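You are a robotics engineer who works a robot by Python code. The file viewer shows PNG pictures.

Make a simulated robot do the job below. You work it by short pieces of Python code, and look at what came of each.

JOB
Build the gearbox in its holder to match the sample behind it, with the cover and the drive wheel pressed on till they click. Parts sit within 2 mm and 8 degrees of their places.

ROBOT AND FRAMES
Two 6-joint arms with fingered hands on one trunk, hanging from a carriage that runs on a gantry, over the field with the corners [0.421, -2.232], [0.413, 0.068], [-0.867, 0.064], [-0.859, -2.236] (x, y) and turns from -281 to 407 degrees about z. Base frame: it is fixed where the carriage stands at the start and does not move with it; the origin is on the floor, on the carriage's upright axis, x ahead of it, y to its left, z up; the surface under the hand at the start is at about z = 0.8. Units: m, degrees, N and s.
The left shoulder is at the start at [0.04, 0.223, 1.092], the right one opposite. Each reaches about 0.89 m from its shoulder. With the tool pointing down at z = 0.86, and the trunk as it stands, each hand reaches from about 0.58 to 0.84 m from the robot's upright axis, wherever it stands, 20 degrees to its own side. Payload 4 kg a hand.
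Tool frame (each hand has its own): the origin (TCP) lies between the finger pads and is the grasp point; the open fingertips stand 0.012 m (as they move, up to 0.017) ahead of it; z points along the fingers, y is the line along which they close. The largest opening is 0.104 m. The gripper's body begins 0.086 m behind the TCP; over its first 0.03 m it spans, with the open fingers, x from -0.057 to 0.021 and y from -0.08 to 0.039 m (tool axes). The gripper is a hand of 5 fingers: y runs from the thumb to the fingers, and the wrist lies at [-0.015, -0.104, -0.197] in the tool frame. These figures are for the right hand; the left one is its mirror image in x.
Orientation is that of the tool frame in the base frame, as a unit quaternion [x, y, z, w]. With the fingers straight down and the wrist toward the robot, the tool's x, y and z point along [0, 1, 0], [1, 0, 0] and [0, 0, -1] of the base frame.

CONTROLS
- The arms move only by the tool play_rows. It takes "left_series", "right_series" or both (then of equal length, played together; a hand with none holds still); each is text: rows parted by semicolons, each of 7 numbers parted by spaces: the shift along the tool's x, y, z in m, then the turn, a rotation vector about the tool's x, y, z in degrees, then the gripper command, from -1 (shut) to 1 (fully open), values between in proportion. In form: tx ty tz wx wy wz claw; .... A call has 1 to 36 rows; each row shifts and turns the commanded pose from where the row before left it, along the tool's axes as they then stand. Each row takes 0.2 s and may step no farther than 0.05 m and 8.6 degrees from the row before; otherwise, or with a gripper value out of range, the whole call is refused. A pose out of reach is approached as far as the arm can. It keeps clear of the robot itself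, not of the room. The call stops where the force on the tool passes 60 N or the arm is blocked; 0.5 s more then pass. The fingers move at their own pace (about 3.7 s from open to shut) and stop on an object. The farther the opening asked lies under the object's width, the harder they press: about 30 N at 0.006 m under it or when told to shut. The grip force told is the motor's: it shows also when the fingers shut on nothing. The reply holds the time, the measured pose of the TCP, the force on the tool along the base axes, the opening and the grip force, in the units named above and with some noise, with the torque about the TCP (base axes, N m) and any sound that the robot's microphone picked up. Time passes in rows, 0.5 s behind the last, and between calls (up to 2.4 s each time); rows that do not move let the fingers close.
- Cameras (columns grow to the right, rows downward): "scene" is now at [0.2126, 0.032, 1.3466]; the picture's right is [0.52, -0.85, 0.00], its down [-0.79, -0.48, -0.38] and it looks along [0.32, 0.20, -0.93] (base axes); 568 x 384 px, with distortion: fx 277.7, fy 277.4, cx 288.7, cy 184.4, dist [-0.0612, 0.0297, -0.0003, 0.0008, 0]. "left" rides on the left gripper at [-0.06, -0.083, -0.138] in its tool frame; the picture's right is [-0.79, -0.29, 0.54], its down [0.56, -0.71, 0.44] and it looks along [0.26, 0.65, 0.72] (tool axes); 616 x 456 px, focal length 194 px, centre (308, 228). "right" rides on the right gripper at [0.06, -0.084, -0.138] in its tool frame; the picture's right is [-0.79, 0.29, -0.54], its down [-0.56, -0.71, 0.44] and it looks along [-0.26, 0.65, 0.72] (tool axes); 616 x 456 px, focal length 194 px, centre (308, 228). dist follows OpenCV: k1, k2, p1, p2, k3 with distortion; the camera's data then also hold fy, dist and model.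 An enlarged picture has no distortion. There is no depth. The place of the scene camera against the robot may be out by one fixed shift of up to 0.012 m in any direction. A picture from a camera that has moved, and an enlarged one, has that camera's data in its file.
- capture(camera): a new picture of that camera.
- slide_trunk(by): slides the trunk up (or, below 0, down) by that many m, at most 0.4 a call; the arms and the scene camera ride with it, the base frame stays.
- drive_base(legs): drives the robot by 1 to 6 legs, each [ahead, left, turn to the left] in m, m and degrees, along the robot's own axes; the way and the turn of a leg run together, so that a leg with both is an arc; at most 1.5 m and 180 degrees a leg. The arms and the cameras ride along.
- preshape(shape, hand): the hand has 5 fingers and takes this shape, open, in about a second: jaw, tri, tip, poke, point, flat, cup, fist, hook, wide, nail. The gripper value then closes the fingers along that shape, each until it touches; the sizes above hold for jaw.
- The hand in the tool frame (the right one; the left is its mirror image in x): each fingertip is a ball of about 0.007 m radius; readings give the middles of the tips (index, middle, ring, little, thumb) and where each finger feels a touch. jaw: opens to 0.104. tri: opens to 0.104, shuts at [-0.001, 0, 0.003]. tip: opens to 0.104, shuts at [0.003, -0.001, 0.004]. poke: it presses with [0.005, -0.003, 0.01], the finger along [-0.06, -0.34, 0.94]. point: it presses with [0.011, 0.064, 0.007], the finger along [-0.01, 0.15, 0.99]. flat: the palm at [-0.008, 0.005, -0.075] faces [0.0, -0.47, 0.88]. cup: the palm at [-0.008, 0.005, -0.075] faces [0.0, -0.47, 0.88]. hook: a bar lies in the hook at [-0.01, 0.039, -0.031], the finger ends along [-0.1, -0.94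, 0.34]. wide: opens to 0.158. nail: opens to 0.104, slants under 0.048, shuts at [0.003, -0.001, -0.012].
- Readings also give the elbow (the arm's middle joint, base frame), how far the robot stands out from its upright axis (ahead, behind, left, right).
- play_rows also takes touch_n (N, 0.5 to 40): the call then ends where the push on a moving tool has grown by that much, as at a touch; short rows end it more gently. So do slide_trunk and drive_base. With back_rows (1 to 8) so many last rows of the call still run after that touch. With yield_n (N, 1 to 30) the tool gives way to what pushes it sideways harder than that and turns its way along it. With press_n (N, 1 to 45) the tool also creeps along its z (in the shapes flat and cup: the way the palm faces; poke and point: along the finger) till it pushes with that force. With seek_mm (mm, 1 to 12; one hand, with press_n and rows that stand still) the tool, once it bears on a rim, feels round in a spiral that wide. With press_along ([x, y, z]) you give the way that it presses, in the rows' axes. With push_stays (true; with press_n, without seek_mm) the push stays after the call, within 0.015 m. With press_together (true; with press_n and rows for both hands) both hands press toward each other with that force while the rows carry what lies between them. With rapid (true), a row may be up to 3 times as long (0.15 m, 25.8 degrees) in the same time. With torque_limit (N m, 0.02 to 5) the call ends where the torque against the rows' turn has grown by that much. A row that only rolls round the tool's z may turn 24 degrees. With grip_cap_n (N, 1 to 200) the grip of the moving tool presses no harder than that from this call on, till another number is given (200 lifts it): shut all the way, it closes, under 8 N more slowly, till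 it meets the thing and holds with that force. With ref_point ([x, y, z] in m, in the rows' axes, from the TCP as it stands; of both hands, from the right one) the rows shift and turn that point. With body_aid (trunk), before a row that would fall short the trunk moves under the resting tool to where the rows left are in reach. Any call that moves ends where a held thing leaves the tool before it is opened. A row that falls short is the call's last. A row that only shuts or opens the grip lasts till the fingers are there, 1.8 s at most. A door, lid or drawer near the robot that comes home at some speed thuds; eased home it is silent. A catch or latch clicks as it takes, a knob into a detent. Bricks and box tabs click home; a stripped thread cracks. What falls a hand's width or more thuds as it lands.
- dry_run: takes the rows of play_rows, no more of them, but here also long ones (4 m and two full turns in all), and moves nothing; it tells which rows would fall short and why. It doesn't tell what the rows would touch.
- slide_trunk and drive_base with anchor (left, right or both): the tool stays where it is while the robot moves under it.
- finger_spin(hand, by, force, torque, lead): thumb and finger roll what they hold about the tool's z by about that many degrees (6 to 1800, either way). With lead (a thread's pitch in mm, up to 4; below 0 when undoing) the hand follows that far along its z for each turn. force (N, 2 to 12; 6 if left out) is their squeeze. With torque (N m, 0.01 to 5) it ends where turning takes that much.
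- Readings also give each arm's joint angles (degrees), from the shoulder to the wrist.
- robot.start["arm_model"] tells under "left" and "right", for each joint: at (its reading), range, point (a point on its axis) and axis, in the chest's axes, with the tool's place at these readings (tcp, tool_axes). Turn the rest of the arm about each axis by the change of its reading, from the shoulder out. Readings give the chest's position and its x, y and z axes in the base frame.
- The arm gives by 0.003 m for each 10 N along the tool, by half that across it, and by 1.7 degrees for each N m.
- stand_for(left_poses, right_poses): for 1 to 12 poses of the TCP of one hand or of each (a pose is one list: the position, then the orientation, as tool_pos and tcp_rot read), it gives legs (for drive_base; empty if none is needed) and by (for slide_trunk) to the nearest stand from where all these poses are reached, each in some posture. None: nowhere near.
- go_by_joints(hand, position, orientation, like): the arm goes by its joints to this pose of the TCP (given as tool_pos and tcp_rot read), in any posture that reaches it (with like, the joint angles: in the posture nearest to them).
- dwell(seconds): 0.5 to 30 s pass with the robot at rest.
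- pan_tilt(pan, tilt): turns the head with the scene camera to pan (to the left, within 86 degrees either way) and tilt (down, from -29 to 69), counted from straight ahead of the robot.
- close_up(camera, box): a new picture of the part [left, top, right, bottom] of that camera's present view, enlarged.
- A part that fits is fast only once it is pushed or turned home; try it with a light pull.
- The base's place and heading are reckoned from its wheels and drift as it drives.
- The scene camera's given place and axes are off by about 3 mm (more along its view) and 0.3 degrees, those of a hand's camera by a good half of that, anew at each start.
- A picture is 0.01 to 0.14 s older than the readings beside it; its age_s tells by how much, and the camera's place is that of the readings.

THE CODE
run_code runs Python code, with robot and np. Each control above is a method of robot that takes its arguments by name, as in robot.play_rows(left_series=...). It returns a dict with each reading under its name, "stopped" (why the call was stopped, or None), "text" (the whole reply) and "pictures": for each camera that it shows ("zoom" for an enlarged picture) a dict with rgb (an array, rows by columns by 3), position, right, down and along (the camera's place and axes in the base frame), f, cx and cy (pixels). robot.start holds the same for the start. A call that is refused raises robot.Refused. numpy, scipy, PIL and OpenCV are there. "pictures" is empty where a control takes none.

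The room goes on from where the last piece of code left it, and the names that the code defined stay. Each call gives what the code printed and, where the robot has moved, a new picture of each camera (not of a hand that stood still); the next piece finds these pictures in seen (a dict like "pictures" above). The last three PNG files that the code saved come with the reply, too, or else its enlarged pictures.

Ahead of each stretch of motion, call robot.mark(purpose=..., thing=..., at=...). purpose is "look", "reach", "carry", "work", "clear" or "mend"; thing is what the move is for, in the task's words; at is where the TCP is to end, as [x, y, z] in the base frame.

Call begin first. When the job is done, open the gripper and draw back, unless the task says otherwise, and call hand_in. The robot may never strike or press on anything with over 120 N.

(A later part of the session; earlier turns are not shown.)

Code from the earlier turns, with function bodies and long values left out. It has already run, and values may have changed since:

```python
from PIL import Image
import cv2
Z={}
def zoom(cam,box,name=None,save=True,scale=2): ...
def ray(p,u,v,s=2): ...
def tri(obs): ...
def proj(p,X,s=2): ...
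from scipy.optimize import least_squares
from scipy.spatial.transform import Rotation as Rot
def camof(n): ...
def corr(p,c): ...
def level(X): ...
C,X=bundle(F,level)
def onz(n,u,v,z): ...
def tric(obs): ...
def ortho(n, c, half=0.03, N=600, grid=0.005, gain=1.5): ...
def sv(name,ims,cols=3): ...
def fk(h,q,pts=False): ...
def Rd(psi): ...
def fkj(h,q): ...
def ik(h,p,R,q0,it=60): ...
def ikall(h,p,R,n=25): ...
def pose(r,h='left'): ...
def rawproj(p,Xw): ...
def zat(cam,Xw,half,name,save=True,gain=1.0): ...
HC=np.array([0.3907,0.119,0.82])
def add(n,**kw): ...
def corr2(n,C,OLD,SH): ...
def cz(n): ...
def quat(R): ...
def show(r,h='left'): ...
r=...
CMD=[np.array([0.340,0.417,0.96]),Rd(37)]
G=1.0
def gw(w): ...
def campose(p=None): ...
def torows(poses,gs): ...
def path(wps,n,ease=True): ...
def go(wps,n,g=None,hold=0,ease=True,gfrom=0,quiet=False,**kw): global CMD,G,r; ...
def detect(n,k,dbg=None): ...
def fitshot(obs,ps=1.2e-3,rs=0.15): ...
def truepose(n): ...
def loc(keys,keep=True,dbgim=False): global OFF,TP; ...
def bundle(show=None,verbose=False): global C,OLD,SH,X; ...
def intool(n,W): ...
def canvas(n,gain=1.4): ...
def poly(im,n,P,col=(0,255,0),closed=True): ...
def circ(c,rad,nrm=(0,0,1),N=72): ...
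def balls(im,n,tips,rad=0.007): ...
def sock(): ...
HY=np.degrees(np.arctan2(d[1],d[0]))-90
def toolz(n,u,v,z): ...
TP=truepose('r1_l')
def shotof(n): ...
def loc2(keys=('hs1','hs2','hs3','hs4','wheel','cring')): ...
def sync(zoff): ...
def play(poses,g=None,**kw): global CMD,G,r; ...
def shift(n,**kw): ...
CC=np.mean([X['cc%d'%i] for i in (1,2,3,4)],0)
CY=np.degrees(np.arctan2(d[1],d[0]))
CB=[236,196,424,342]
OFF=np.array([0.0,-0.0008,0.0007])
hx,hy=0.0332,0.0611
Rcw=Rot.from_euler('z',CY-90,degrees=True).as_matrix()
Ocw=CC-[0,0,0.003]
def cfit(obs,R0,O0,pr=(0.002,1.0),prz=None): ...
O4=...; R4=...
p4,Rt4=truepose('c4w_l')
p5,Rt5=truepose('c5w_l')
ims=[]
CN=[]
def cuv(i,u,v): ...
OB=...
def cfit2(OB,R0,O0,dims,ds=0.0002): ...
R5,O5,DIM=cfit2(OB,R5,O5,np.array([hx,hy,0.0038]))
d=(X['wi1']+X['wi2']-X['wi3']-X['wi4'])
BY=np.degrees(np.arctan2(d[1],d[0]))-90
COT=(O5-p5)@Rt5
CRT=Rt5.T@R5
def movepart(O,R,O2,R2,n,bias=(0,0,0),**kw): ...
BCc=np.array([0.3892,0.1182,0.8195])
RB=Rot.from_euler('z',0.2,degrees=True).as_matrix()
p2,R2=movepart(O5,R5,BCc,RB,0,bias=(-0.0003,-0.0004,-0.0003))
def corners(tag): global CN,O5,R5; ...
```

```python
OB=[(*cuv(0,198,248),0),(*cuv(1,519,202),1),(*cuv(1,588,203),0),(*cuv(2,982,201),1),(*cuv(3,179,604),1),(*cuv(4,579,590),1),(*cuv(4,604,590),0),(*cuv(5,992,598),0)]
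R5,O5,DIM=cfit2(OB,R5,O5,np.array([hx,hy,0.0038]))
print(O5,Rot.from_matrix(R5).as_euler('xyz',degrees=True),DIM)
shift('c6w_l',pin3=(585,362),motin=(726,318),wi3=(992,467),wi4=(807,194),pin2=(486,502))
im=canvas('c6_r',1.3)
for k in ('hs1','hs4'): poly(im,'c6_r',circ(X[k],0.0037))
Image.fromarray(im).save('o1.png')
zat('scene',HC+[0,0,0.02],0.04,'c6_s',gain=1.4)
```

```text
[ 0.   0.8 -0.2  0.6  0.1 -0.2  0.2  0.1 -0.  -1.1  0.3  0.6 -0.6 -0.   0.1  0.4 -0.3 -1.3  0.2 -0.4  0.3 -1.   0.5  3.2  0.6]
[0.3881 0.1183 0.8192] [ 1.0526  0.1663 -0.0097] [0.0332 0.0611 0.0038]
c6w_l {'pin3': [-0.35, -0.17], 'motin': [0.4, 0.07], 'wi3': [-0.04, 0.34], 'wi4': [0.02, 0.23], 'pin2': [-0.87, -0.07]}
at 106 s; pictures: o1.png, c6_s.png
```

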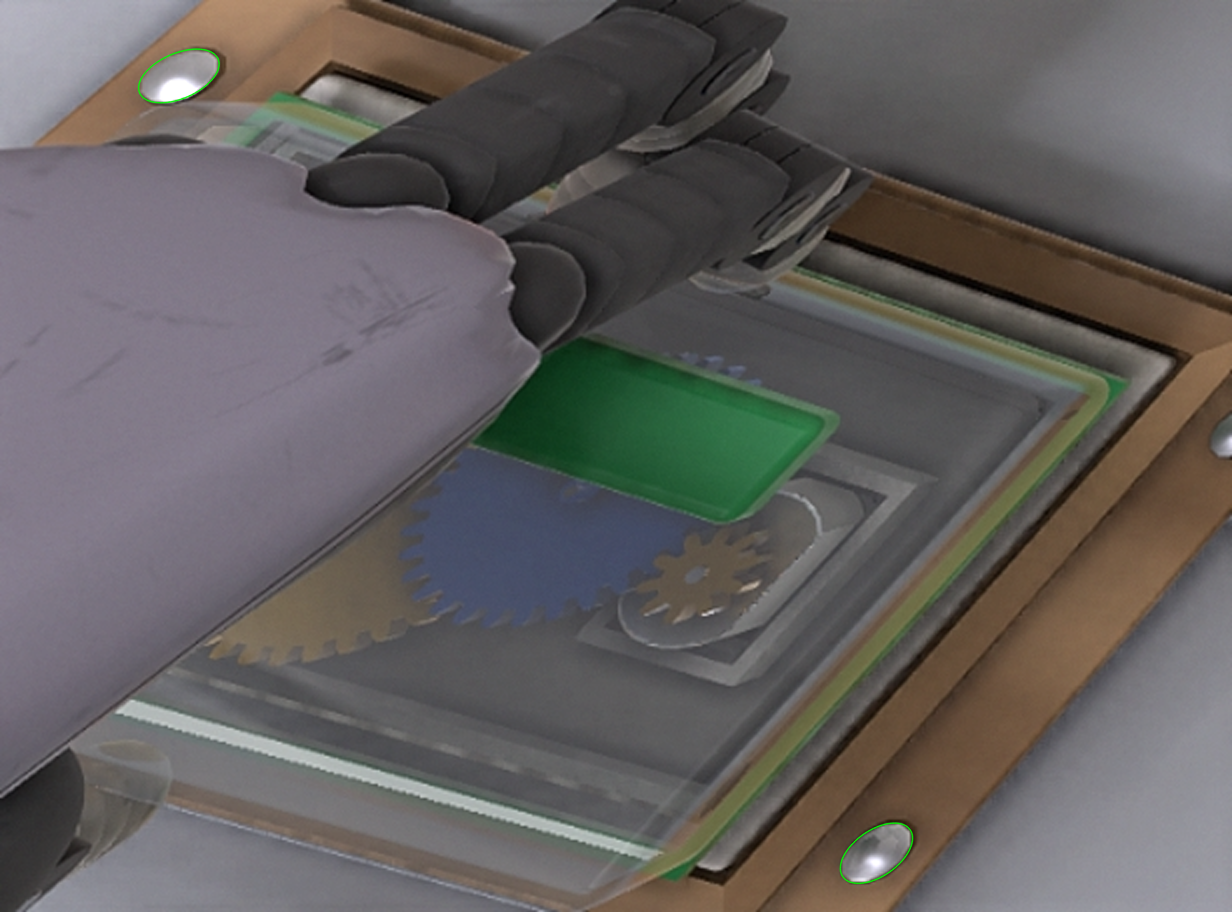

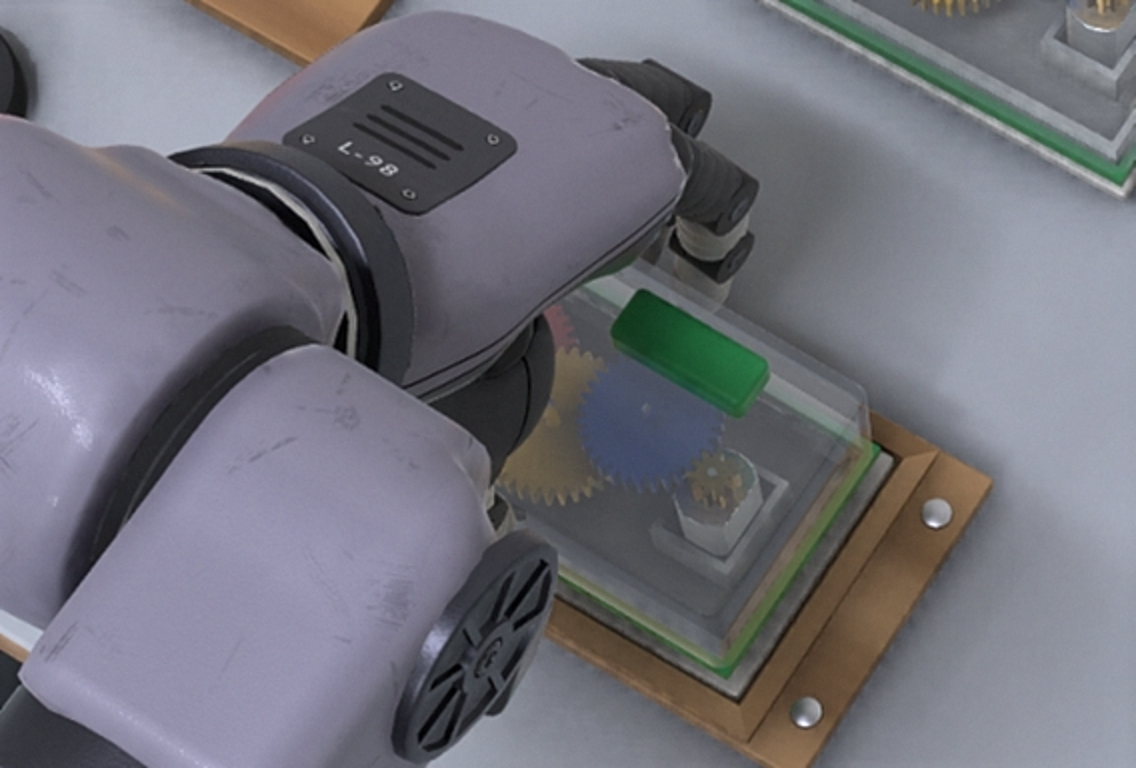

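```python
COT=(O5-TP[0])@TP[1];CRT=TP[1].T@R5;zo=OFF[2]
p2,R2=movepart(O5,R5,np.array([0.3891,0.1182,0.8188]),RB,0,bias=(0,-0.0001,0))
poses=[(p2-[0,0,d],R2) for d in (0,0.0005,0.0013,0.0023,0.0035,0.005,0.0065,0.008,0.009,0.0095,0.0095)]
play(poses,touch_n=5);print([l for l in r['text'].split('\n') if 'sound' in l or 'click' in l or 'hear' in l])
loc(['hs1','hs2','hs3','hs4','wheel'],keep=False);sync(zo+0.0003)
corners('c7')
zoom('left',CB,'c7w_l',False);Z['c7w_l']['cam']='left';Image.fromarray(canvas('c7w_l',1.4)).save('c7w_l.png')
```

```text
stop: None | t 108.6 p [0.3894 0.1187 0.8413] psi -0.0 z [-0.0057 -0.0141 -0.9999] F [-1.6, -0.1, 3.3] T [-0.01, -0.01, 0.04] w 0.0569 gf 20.0
  tips [[-0.0092, 0.0363, 0.0034], [0.0093, 0.0365, 0.0029], [0.0275, -0.0035, -0.0661], [0.0431, -0.0067, -0.0708], [0.001, -0.0383, 0.0032]] q [-7.2, 8.0, 0.0, 97.3, 8.0, -53.3, 1.4]
   {'left_touch': [[-0.0088, 0.0316, 0.0047], [0.0105, 0.0311, 0.0034], None, None, [0.0015, -0.0346, 0.0039]], "left joints allow a turn about the tool's z of": [170.0, -170.0]}
[]
loc {'hs2': 0.2, 'hs3': 0.1, 'hs4': 0.1, 'wheel': 0.3} tool [0.3905 0.118  0.8419] off mm [ 0.45 -1.49  2.27] rot [ 0.04 -0.43  0.53]
[0.3901 0.1183 0.8109] [-0.0133 -0.0616  0.4921]
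[0.1]
at 109 s; pictures: scene, left, o1.png, c7w_l.png
```

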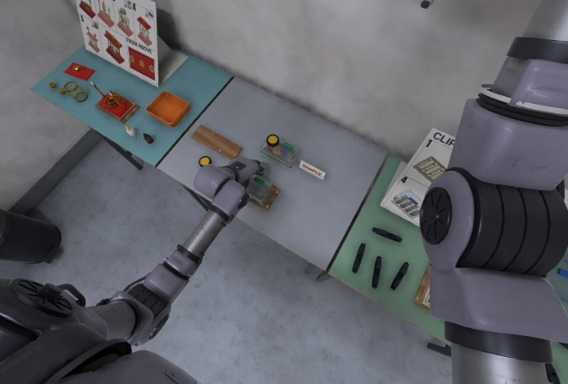

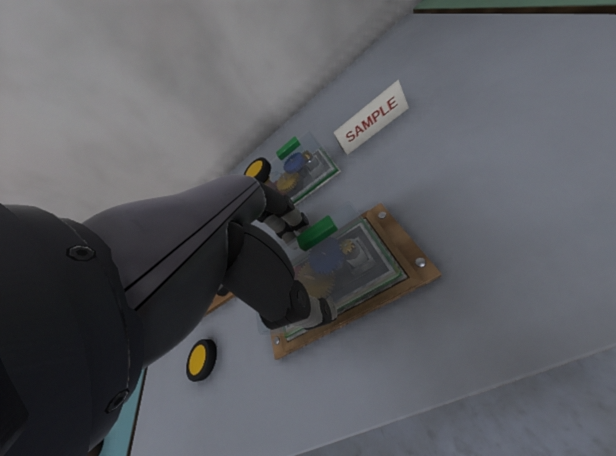

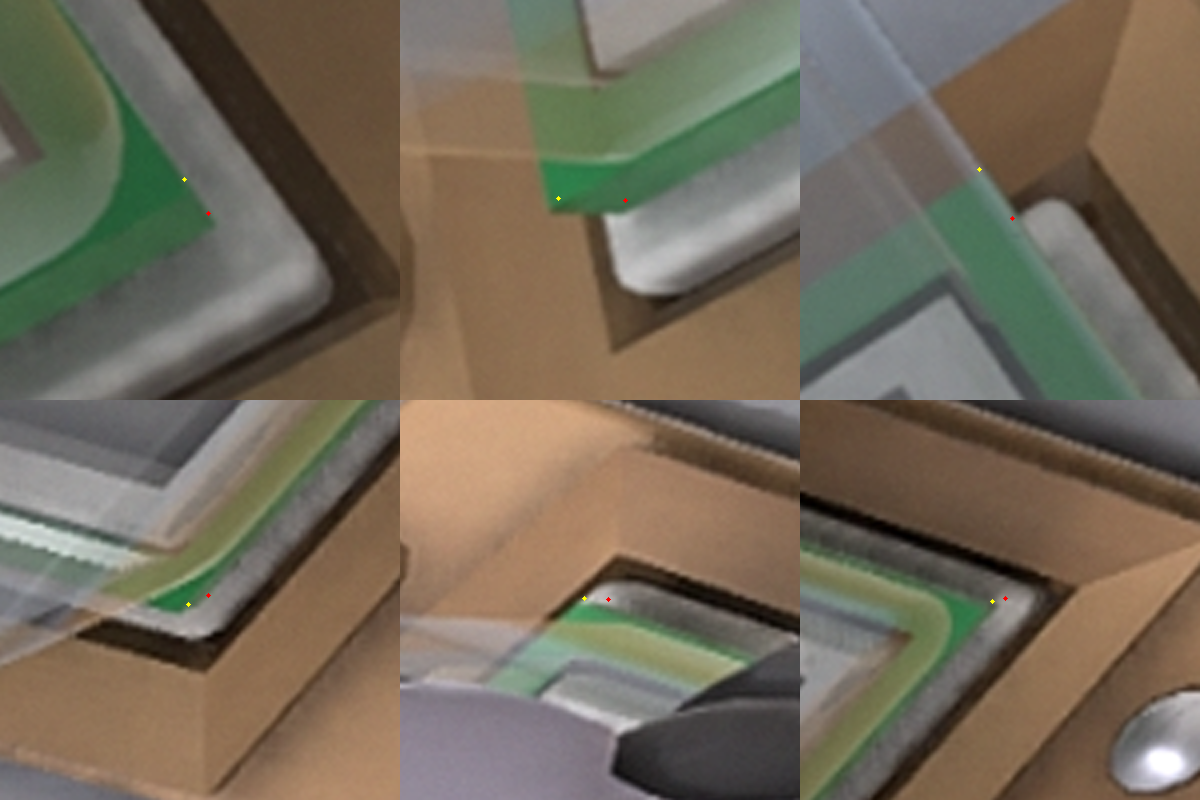

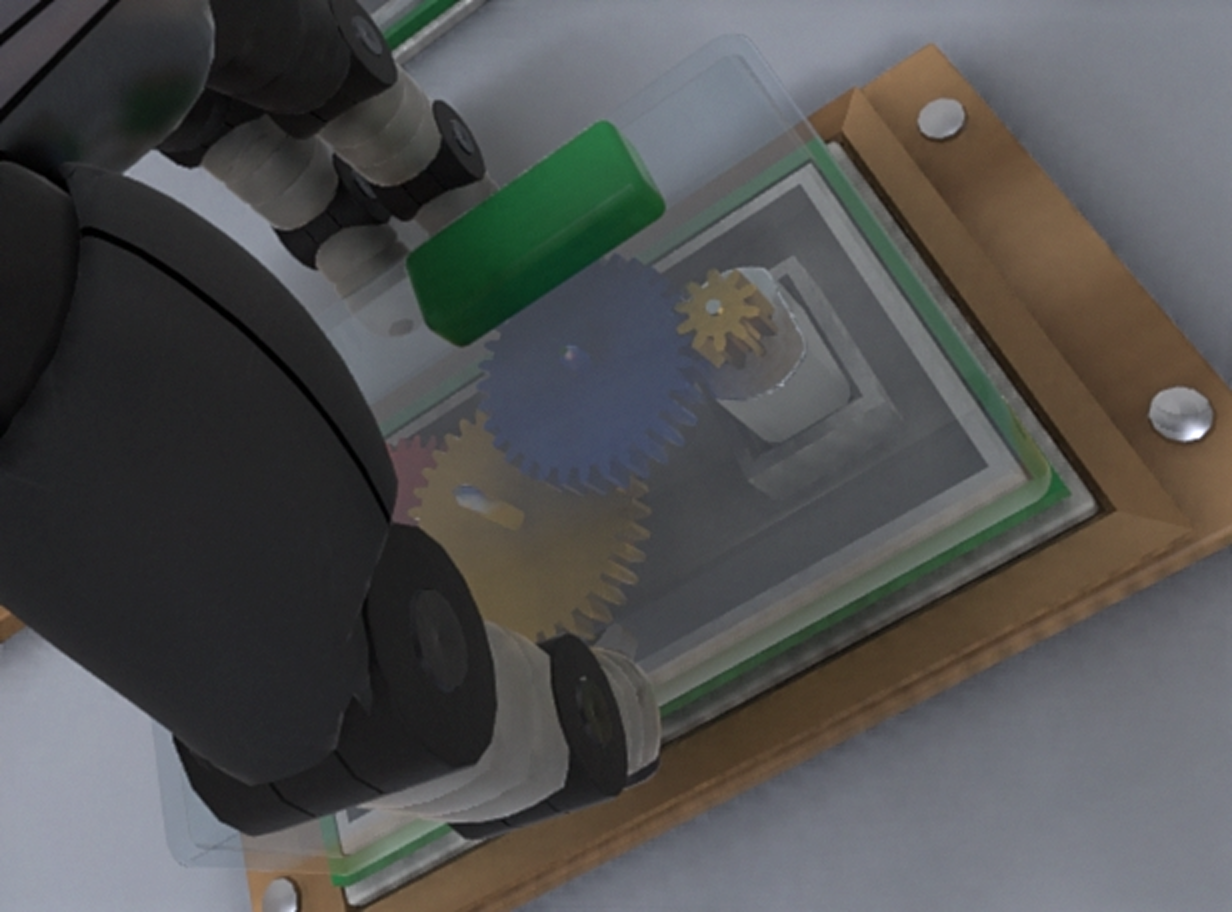

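```python
robot.mark(purpose='work',thing='cover',at=[0.3905,0.118,0.841])
def still(n,g=None,**kw):
    global r,G
    G=G if g is None else g
    r=robot.play_rows(left_series=';'.join(['0 0 0 0 0 0 %.4f'%G]*n),**kw);show(r)
    print([l for l in r['text'].split('\n') if l.split(':')[0] not in robot.start and 'touch' not in l.split(':')[0]])
still(8,press_n=22,grip_cap_n=30)
loc(['hs1','hs2','hs3','hs4','wheel'],keep=False)
corners('c8')
```

```text
stop: None | t 110.4 p [0.3904 0.1193 0.84  ] psi -0.0 z [-0.0042 -0.0156 -0.9999] F [-5.8, -1.8, 19.9] T [-0.01, 0.23, -0.04] w 0.0543 gf 30.0
  tips [[-0.0088, 0.0341, 0.004], [0.0102, 0.0334, 0.0028], [0.0275, -0.0035, -0.0661], [0.0431, -0.0067, -0.0708], [-0.0006, -0.0399, 0.0029]] q [-7.1, 7.9, 0.0, 96.7, 8.0, -52.9, 1.2]
   {'left_mean force': [-5.31, -1.67, 18.81], 'left_touch': [[-0.009, 0.0294, 0.0042], [0.0102, 0.0302, 0.0035], None, None, [-0.0002, -0.0369, 0.0031]], 'right_mean force': [0.11, -0.01, -0.2], "left joints allow a turn about the tool's z of": [170.0, -170.0], 'heard': 'snap'}
['left_mean force: [-5.31, -1.67, 18.81]', 'right_mean force: [0.11, -0.01, -0.2]', "left joints allow a turn about the tool's z of: [170.0, -170.0]", 'heard: snap']
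loc {'hs2': 0.4, 'hs3': 0.1, 'hs4': 0.1, 'wheel': 0.3} tool [0.3917 0.1181 0.8399] off mm [ 1.67 -1.41  0.26] rot [ 0.04 -0.45  0.44]
[0.3913 0.1184 0.8089] [-0.0104 -0.086   0.4048]
[0.1]
at 110 s; pictures: scene, o1.png
```

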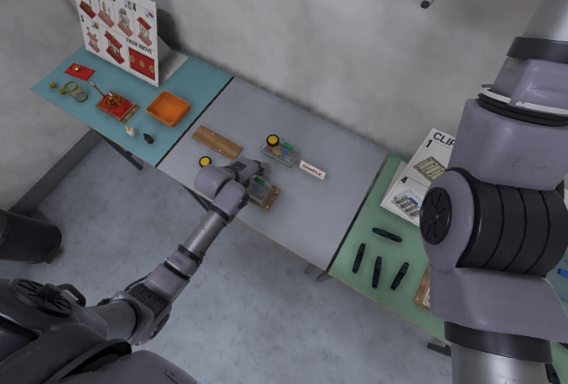

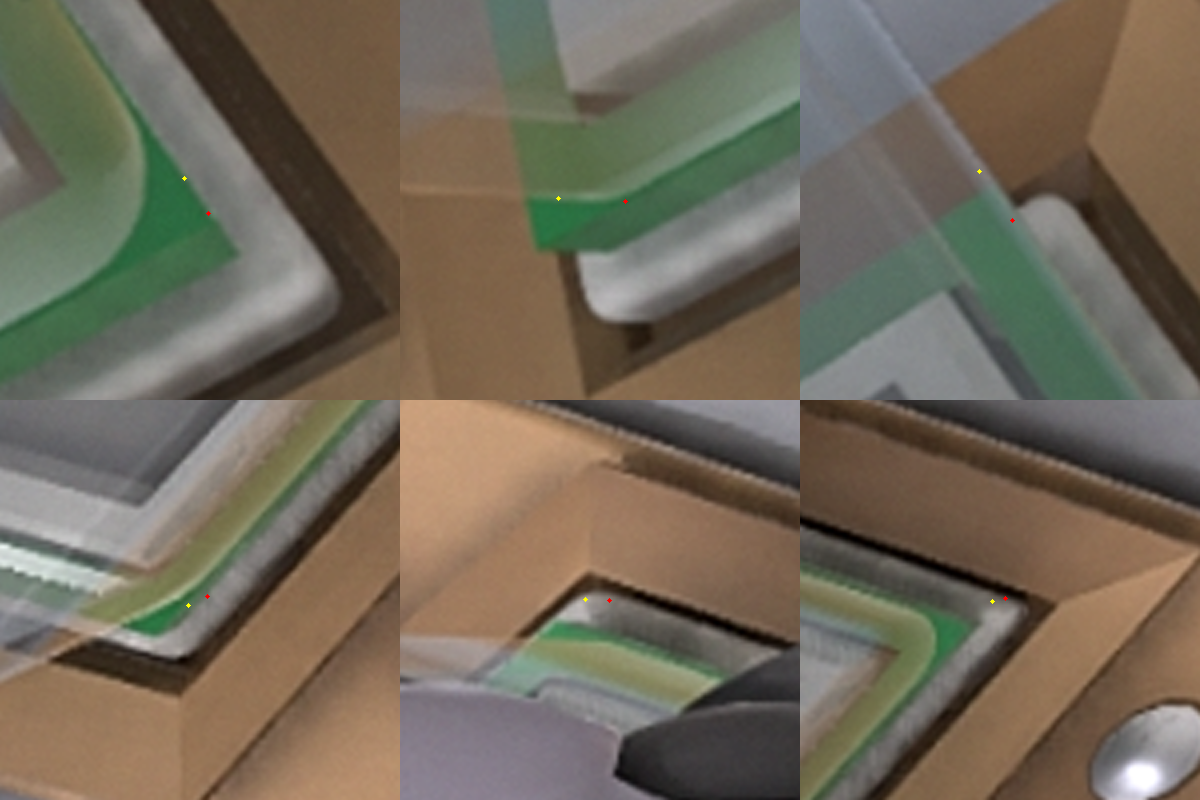

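```python
r=robot.dwell(seconds=0.5);show(r)
loc(['hs1','hs2','hs3','hs4','wheel'],keep=False)
zoom('left',CB,'c8w_l',False);Z['c8w_l']['cam']='left';Image.fromarray(canvas('c8w_l',1.4)).save('c8w_l.png')
```

```text
stop: None | t 110.9 p [0.3904 0.1193 0.84  ] psi -0.0 z [-0.0042 -0.0156 -0.9999] F [-5.9, -2.1, 20.6] T [-0.04, 0.21, -0.06] w 0.0543 gf 30.0
  tips [[-0.0088, 0.0341, 0.004], [0.0102, 0.0334, 0.0028], [0.0275, -0.0035, -0.0661], [0.0431, -0.0067, -0.0708], [-0.0006, -0.0399, 0.0029]] q [-7.1, 7.9, 0.0, 96.7, 8.0, -52.8, 1.2]
   {'left_mean force': [-5.84, -2.36, 20.75], 'left_touch': [[-0.0089, 0.0291, 0.0045], [0.0101, 0.0299, 0.003], None, None, [-0.0002, -0.0362, 0.0031]], 'right_mean force': [-0.16, -0.36, 0.43]}
loc {'hs2': 0.4, 'hs3': 0.1, 'hs4': 0.1, 'wheel': 0.3} tool [0.3917 0.1181 0.84  ] off mm [ 1.62 -1.42  0.41] rot [ 0.03 -0.46  0.44]
at 111 s; pictures: scene, c8w_l.png
```

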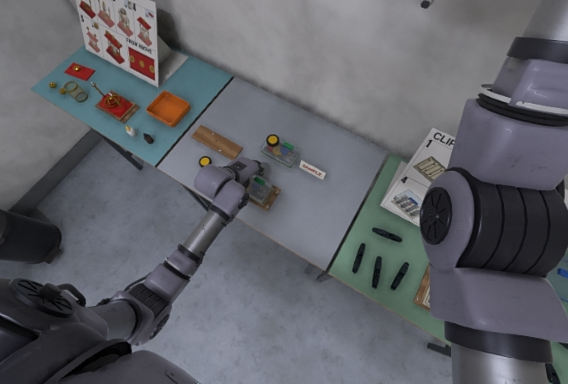

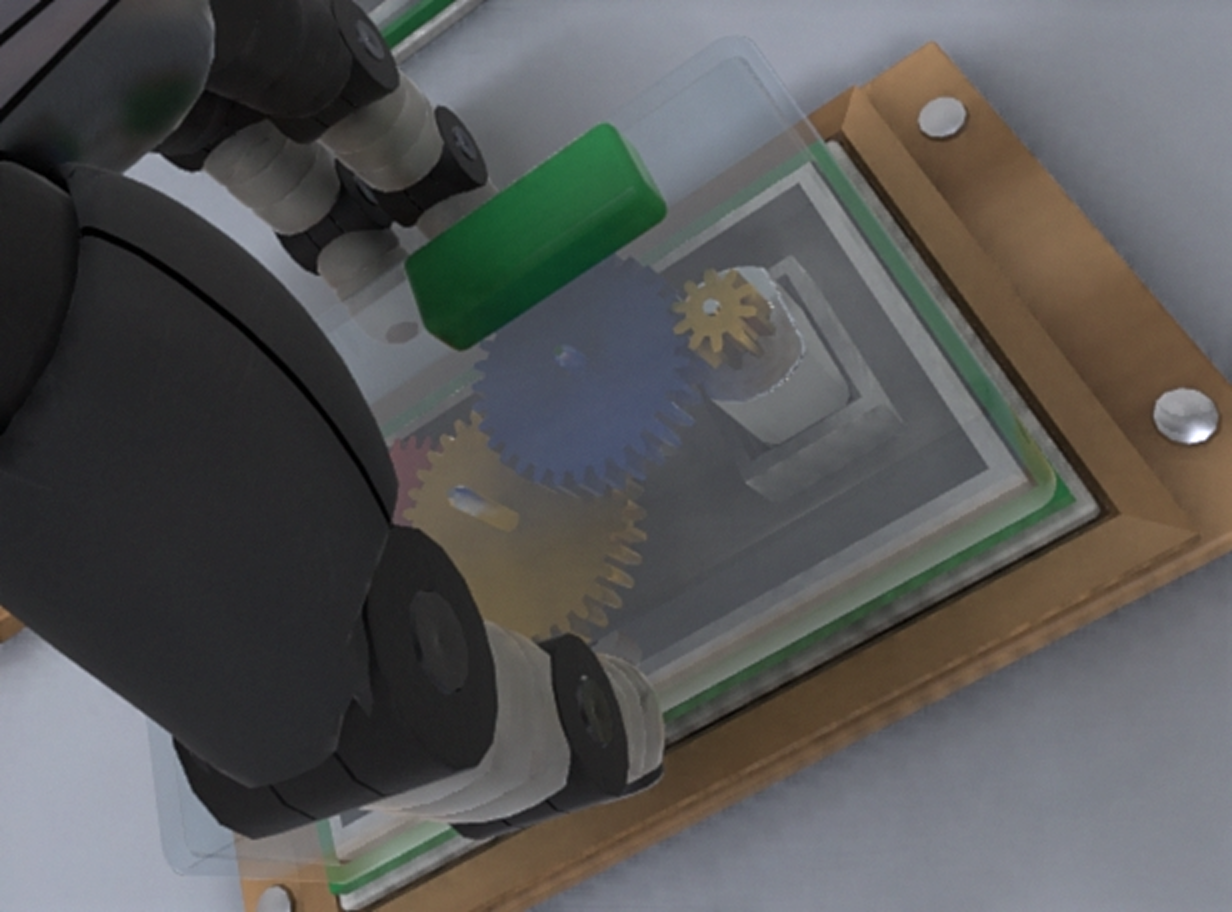

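```python
robot.mark(purpose='work',thing='cover',at=[0.3905,0.118,0.844])
go([(CMD[0]+[-0.0003,0,0.004],None)],3,hold=0,grip_cap_n=20)
loc(['hs1','hs2','hs3','hs4','wheel'],keep=False)
if TP[0][2]<0.8428:
    dz=0.8440-TP[0][2]+0.00025*max(r['left_force'][2],0)
    go([(CMD[0]+[0,0,dz],None)],3,hold=2)
    loc(['hs1','hs2','hs3','hs4','wheel'],keep=False)
zoom('left',CB,'c9w_l',False);Z['c9w_l']['cam']='left';Image.fromarray(canvas('c9w_l',1.4)).save('c9w_l.png')
corners('c9')
```

```text
stop: None | t 112.0 p [0.3903 0.1191 0.8404] psi 0.2 z [-0.0028 -0.0141 -0.9999] F [-1.5, -0.3, 9.3] T [0.02, 0.12, 0.05] w 0.0548 gf 20.8
  tips [[-0.0087, 0.0356, 0.0047], [0.0102, 0.0351, 0.0029], [0.0275, -0.0035, -0.0661], [0.0431, -0.0067, -0.0708], [0.0004, -0.0401, 0.0028]] q [-7.1, 7.8, 0.0, 96.9, 7.8, -52.9, 1.3]
   {'left_touch': [[-0.0093, 0.0304, 0.0045], [0.0097, 0.0302, 0.0023], None, None, [0.0015, -0.0358, 0.0032]], "left joints allow a turn about the tool's z of": [170.0, -170.0]}
  cmd [0.3898 0.1195 0.8436] cam [0.3916 0.1174 0.841 ] diff mm [ 1.8  -2.09 -2.56] rot [-0.04 -0.48  0.57] chest z 1.4105
loc {'hs2': 0.4, 'hs3': 0.1, 'hs4': 0.1, 'wheel': 0.3} tool [0.3915 0.1178 0.8404] off mm [ 1.72 -1.65 -3.19] rot [ 0.05 -0.47  0.54]
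stop: None | t 113.1 p [0.3897 0.118  0.8396] psi 0.1 z [-0.0042 -0.0127 -0.9999] F [0.8, 0.5, 2.4] T [-0.03, 0.03, 0.03] w 0.0553 gf 19.2
  tips [[-0.0087, 0.0356, 0.0047], [0.0102, 0.0351, 0.0029], [0.0275, -0.0035, -0.0661], [0.0431, -0.0067, -0.0708], [0.0004, -0.0401, 0.0028]] q [-7.3, 7.9, 0.0, 97.1, 7.9, -53.2, 1.3]
   {'left_mean force': [0.34, 0.15, 1.73], 'left_touch': [[-0.0091, 0.0314, 0.0041], [0.0096, 0.0312, 0.0038], None, None, [0.0013, -0.035, 0.0033]], 'right_mean force': [-0.12, 0.31, 0.01], "left joints allow a turn about the tool's z of": [170.0, -170.0]}
  cmd [0.3898 0.1195 0.8495] cam [0.3909 0.1183 0.8414] diff mm [ 1.2  -1.18 -8.15] rot [-0.02 -0.34  0.54] chest z 1.4105
loc {'hs2': 0.5, 'hs3': 0.1, 'hs4': 0.1, 'wheel': 0.4} tool [0.3904 0.1177 0.8409] off mm [ 0.65 -1.79 -8.64] rot [ 0.04 -0.32  0.52]
[0.3899 0.118  0.8099] [-0.0104  0.0483  0.4828]
[0.4 0.5]
at 113 s; pictures: scene, c9w_l.png, o1.png
```

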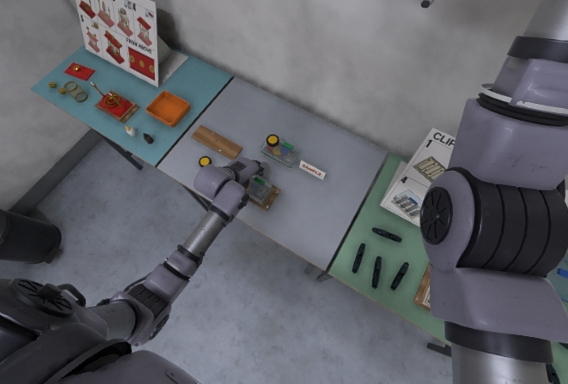

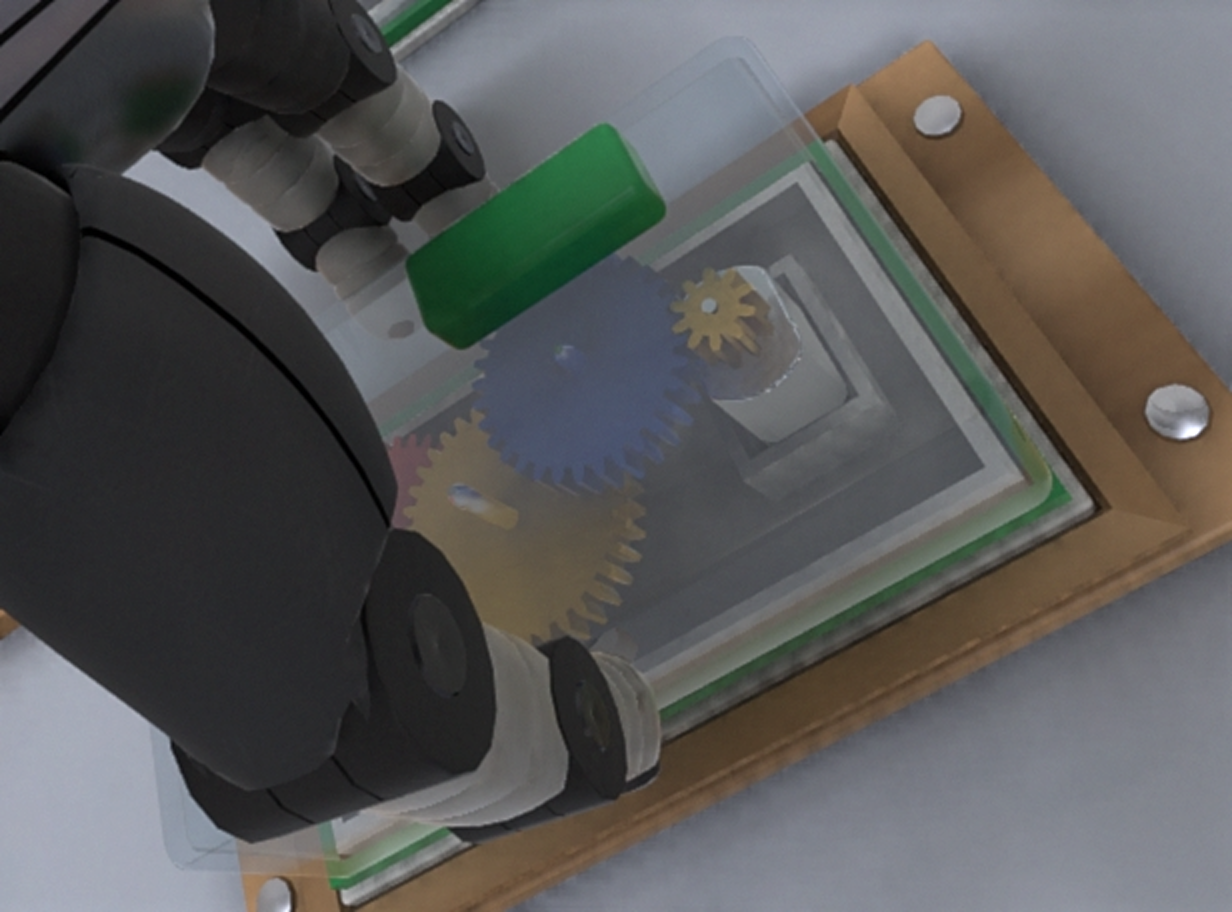

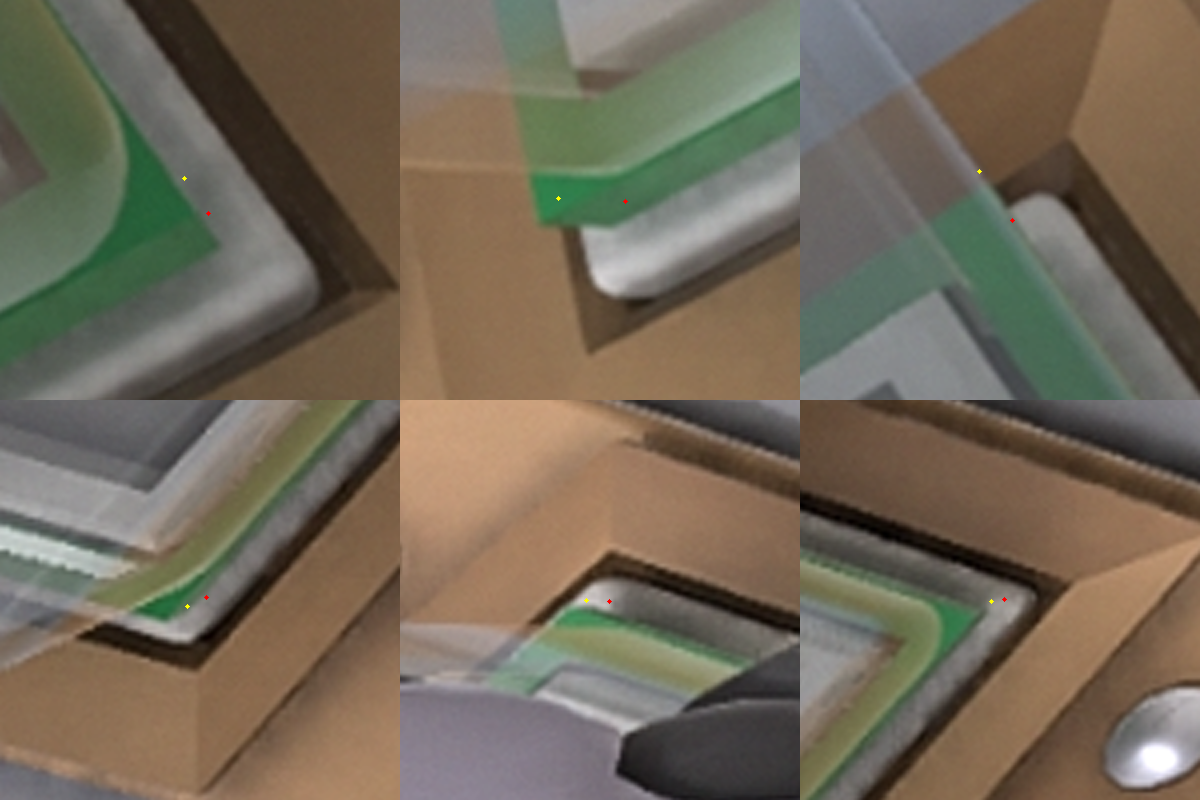

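```python
CMD[0][2]=0.8392
go([(CMD[0]+[0,0,0.0038],None)],3,hold=3,touch_n=7)
loc(['hs1','hs2','hs3','hs4','wheel'],keep=False)
zoom('left',CB,'c10w_l',False);Z['c10w_l']['cam']='left';Image.fromarray(canvas('c10w_l',1.4)).save('c10w_l.png')
corners('c10')
```

```text
stop: None | t 114.5 p [0.389  0.1193 0.843 ] psi -0.0 z [-0.0042 -0.0156 -0.9999] F [1.3, -0.2, -1.7] T [0.01, -0.05, -0.04] w 0.0552 gf 19.5
  tips [[-0.0087, 0.0356, 0.0047], [0.0102, 0.0351, 0.0029], [0.0275, -0.0035, -0.0661], [0.0431, -0.0067, -0.0708], [0.0004, -0.0401, 0.0028]] q [-7.5, 8.1, 0.0, 97.8, 8.1, -53.6, 1.4]
   {'left_mean force': [0.92, -0.26, -1.76], 'left_touch': [[-0.0085, 0.0316, 0.0045], [0.0102, 0.0315, 0.0031], None, None, [0.0015, -0.035, 0.0034]], 'right_mean force': [-0.28, 0.16, 0.1], "left joints allow a turn about the tool's z of": [170.0, -170.0]}
  cmd [0.3898 0.1195 0.843 ] cam [0.3893 0.1186 0.8442] diff mm [-0.48 -0.88  1.22] rot [-0.1  -0.37  0.48] chest z 1.4106
loc {'hs2': 0.4, 'hs3': 0.2, 'hs4': 0.1, 'wheel': 0.3} tool [0.3895 0.1178 0.8437] off mm [-0.21 -1.63  0.67] rot [-0.04 -0.37  0.46]
[0.3891 0.1181 0.8127] [-0.0982 -0.0057  0.417 ]
[0.1]
at 115 s; pictures: scene, c10w_l.png, o1.png
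```

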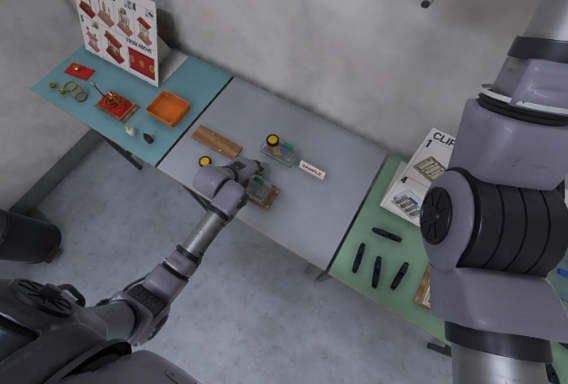

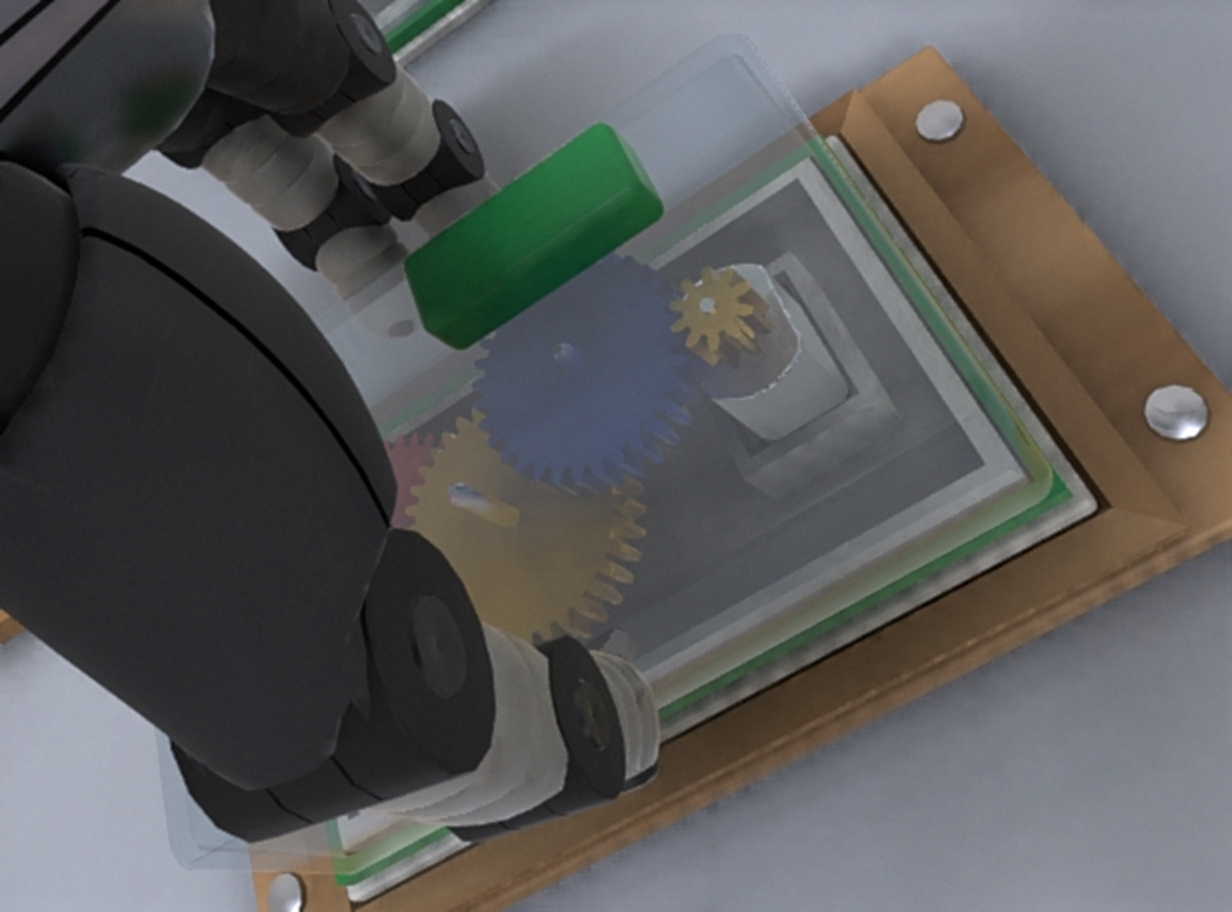

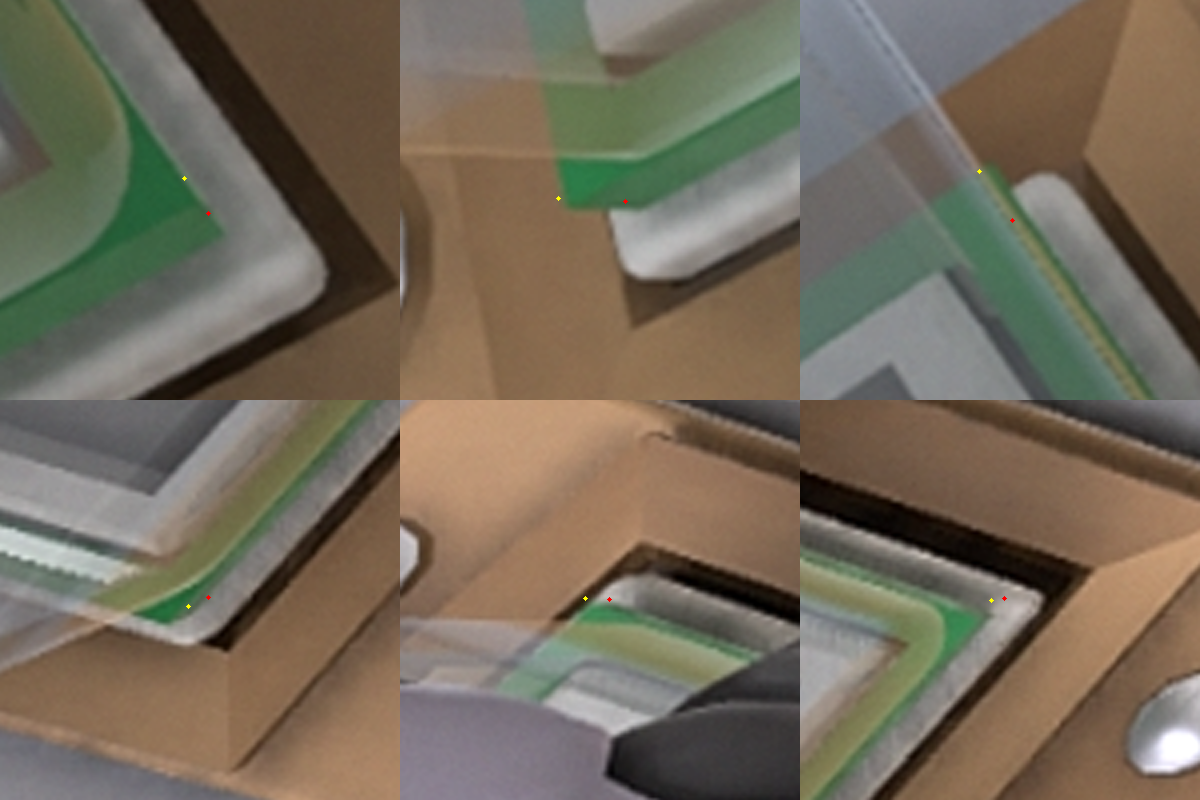

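```python
robot.mark(purpose='work',thing='cover',at=[0.390,0.118,0.841])
go([(CMD[0]+[0.0002,0,-0.0038],None)],3,hold=0)
robot.mark(purpose='clear',thing='cover',at=[0.390,0.118,0.89])
go([],3,g=gw(0.074),quiet=True)
PSI=0
Pg=np.array([X['wheel'][0],X['wheel'][1],0.8133])-Rd(PSI)@[0.0014,0.0016,0.0];print(Pg)
robot.mark(purpose='reach',thing='drive wheel',at=Pg.tolist())
RW=Rot.from_rotvec(np.radians([0,0.3,-0.3])).as_matrix()@Rd(PSI)
OFF=np.array([-0.001,-0.0014,0.0012]);p=CMD[0]
go([(p+[0,0,0.035],None),([0.387,0.16,0.895],RW),(Pg-OFF+[0,-0.02,0.055],RW),(Pg-OFF+[0,0,0.016],RW)],17,hold=1,g=gw(0.052),gfrom=7)
loc(['hs1','hs2','hs3','hs4','rs1','rs2'],keep=False)
zat('left',X['wheel'],0.04,'w1_l',gain=1.5);d=detect('w1_l','wheel');print(proj(cz('w1_l'),X['wheel']),d)
zat('scene',HC+[0,0,0.02],0.04,'h7_s',gain=1.3);zat('right',HC+[0,0,0.015],0.07,'h7_r')
```

```text
stop: None | t 115.2 p [0.3895 0.1172 0.8407] psi 0.1 z [-0.0042 -0.0155 -0.9999] F [0.9, 0.4, -0.1] T [0.01, 0.04, 0.02] w 0.0552 gf 20.2
  tips [[-0.0087, 0.0356, 0.0047], [0.0102, 0.0351, 0.0029], [0.0275, -0.0035, -0.0661], [0.0431, -0.0067, -0.0708], [0.0004, -0.0401, 0.0028]] q [-7.3, 8.0, 0.0, 97.2, 8.0, -53.1, 1.4]
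   {'left_touch': [[-0.0093, 0.0303, 0.004], [0.0099, 0.0309, 0.0026], None, None, [0.0015, -0.0357, 0.0032]], "left joints allow a turn about the tool's z of": [170.0, -170.0]}
  cmd [0.39   0.1195 0.8392] cam [0.3905 0.1167 0.8413] diff mm [ 0.59 -2.81  2.06] rot [-0.1  -0.33  0.53] chest z 1.4106
[0.381  0.3122 0.8133]
stop: None | t 120.7 p [0.3802 0.3125 0.8299] psi 0.1 z [ 0.0014  0.0014 -1.    ] F [0.3, 0.2, 0.1] T [0.0, 0.01, -0.02] w 0.0512 gf 0.0
  tips [[-0.0088, 0.0326, 0.0042], [0.0105, 0.0331, 0.0038], [0.0266, -0.0073, -0.0548], [0.0421, -0.0099, -0.0608], [0.0003, -0.034, 0.0033]] q [-6.3, 34.5, 0.0, 81.5, 39.9, -39.8, -7.3]
   {"left joints allow a turn about the tool's z of": [70.0, -150.0]}
  cmd [0.382  0.3136 0.8281] cam [0.3802 0.3128 0.8298] diff mm [-1.87 -0.81  1.7 ] rot [ 0.2  -0.43  0.36] chest z 1.4106
loc {'hs1': 0.1, 'hs2': 0.1, 'rs1': 0.1} tool [0.3802 0.3119 0.8307] off mm [-1.86 -1.71  2.63] rot [ 0.16 -0.46  0.35]
[597.3324 453.1717] (np.float64(596.5400754098996), np.float64(453.05205670187166))
at 121 s; pictures: scene, left, w1_l.png, h7_s.png, h7_r.png
```

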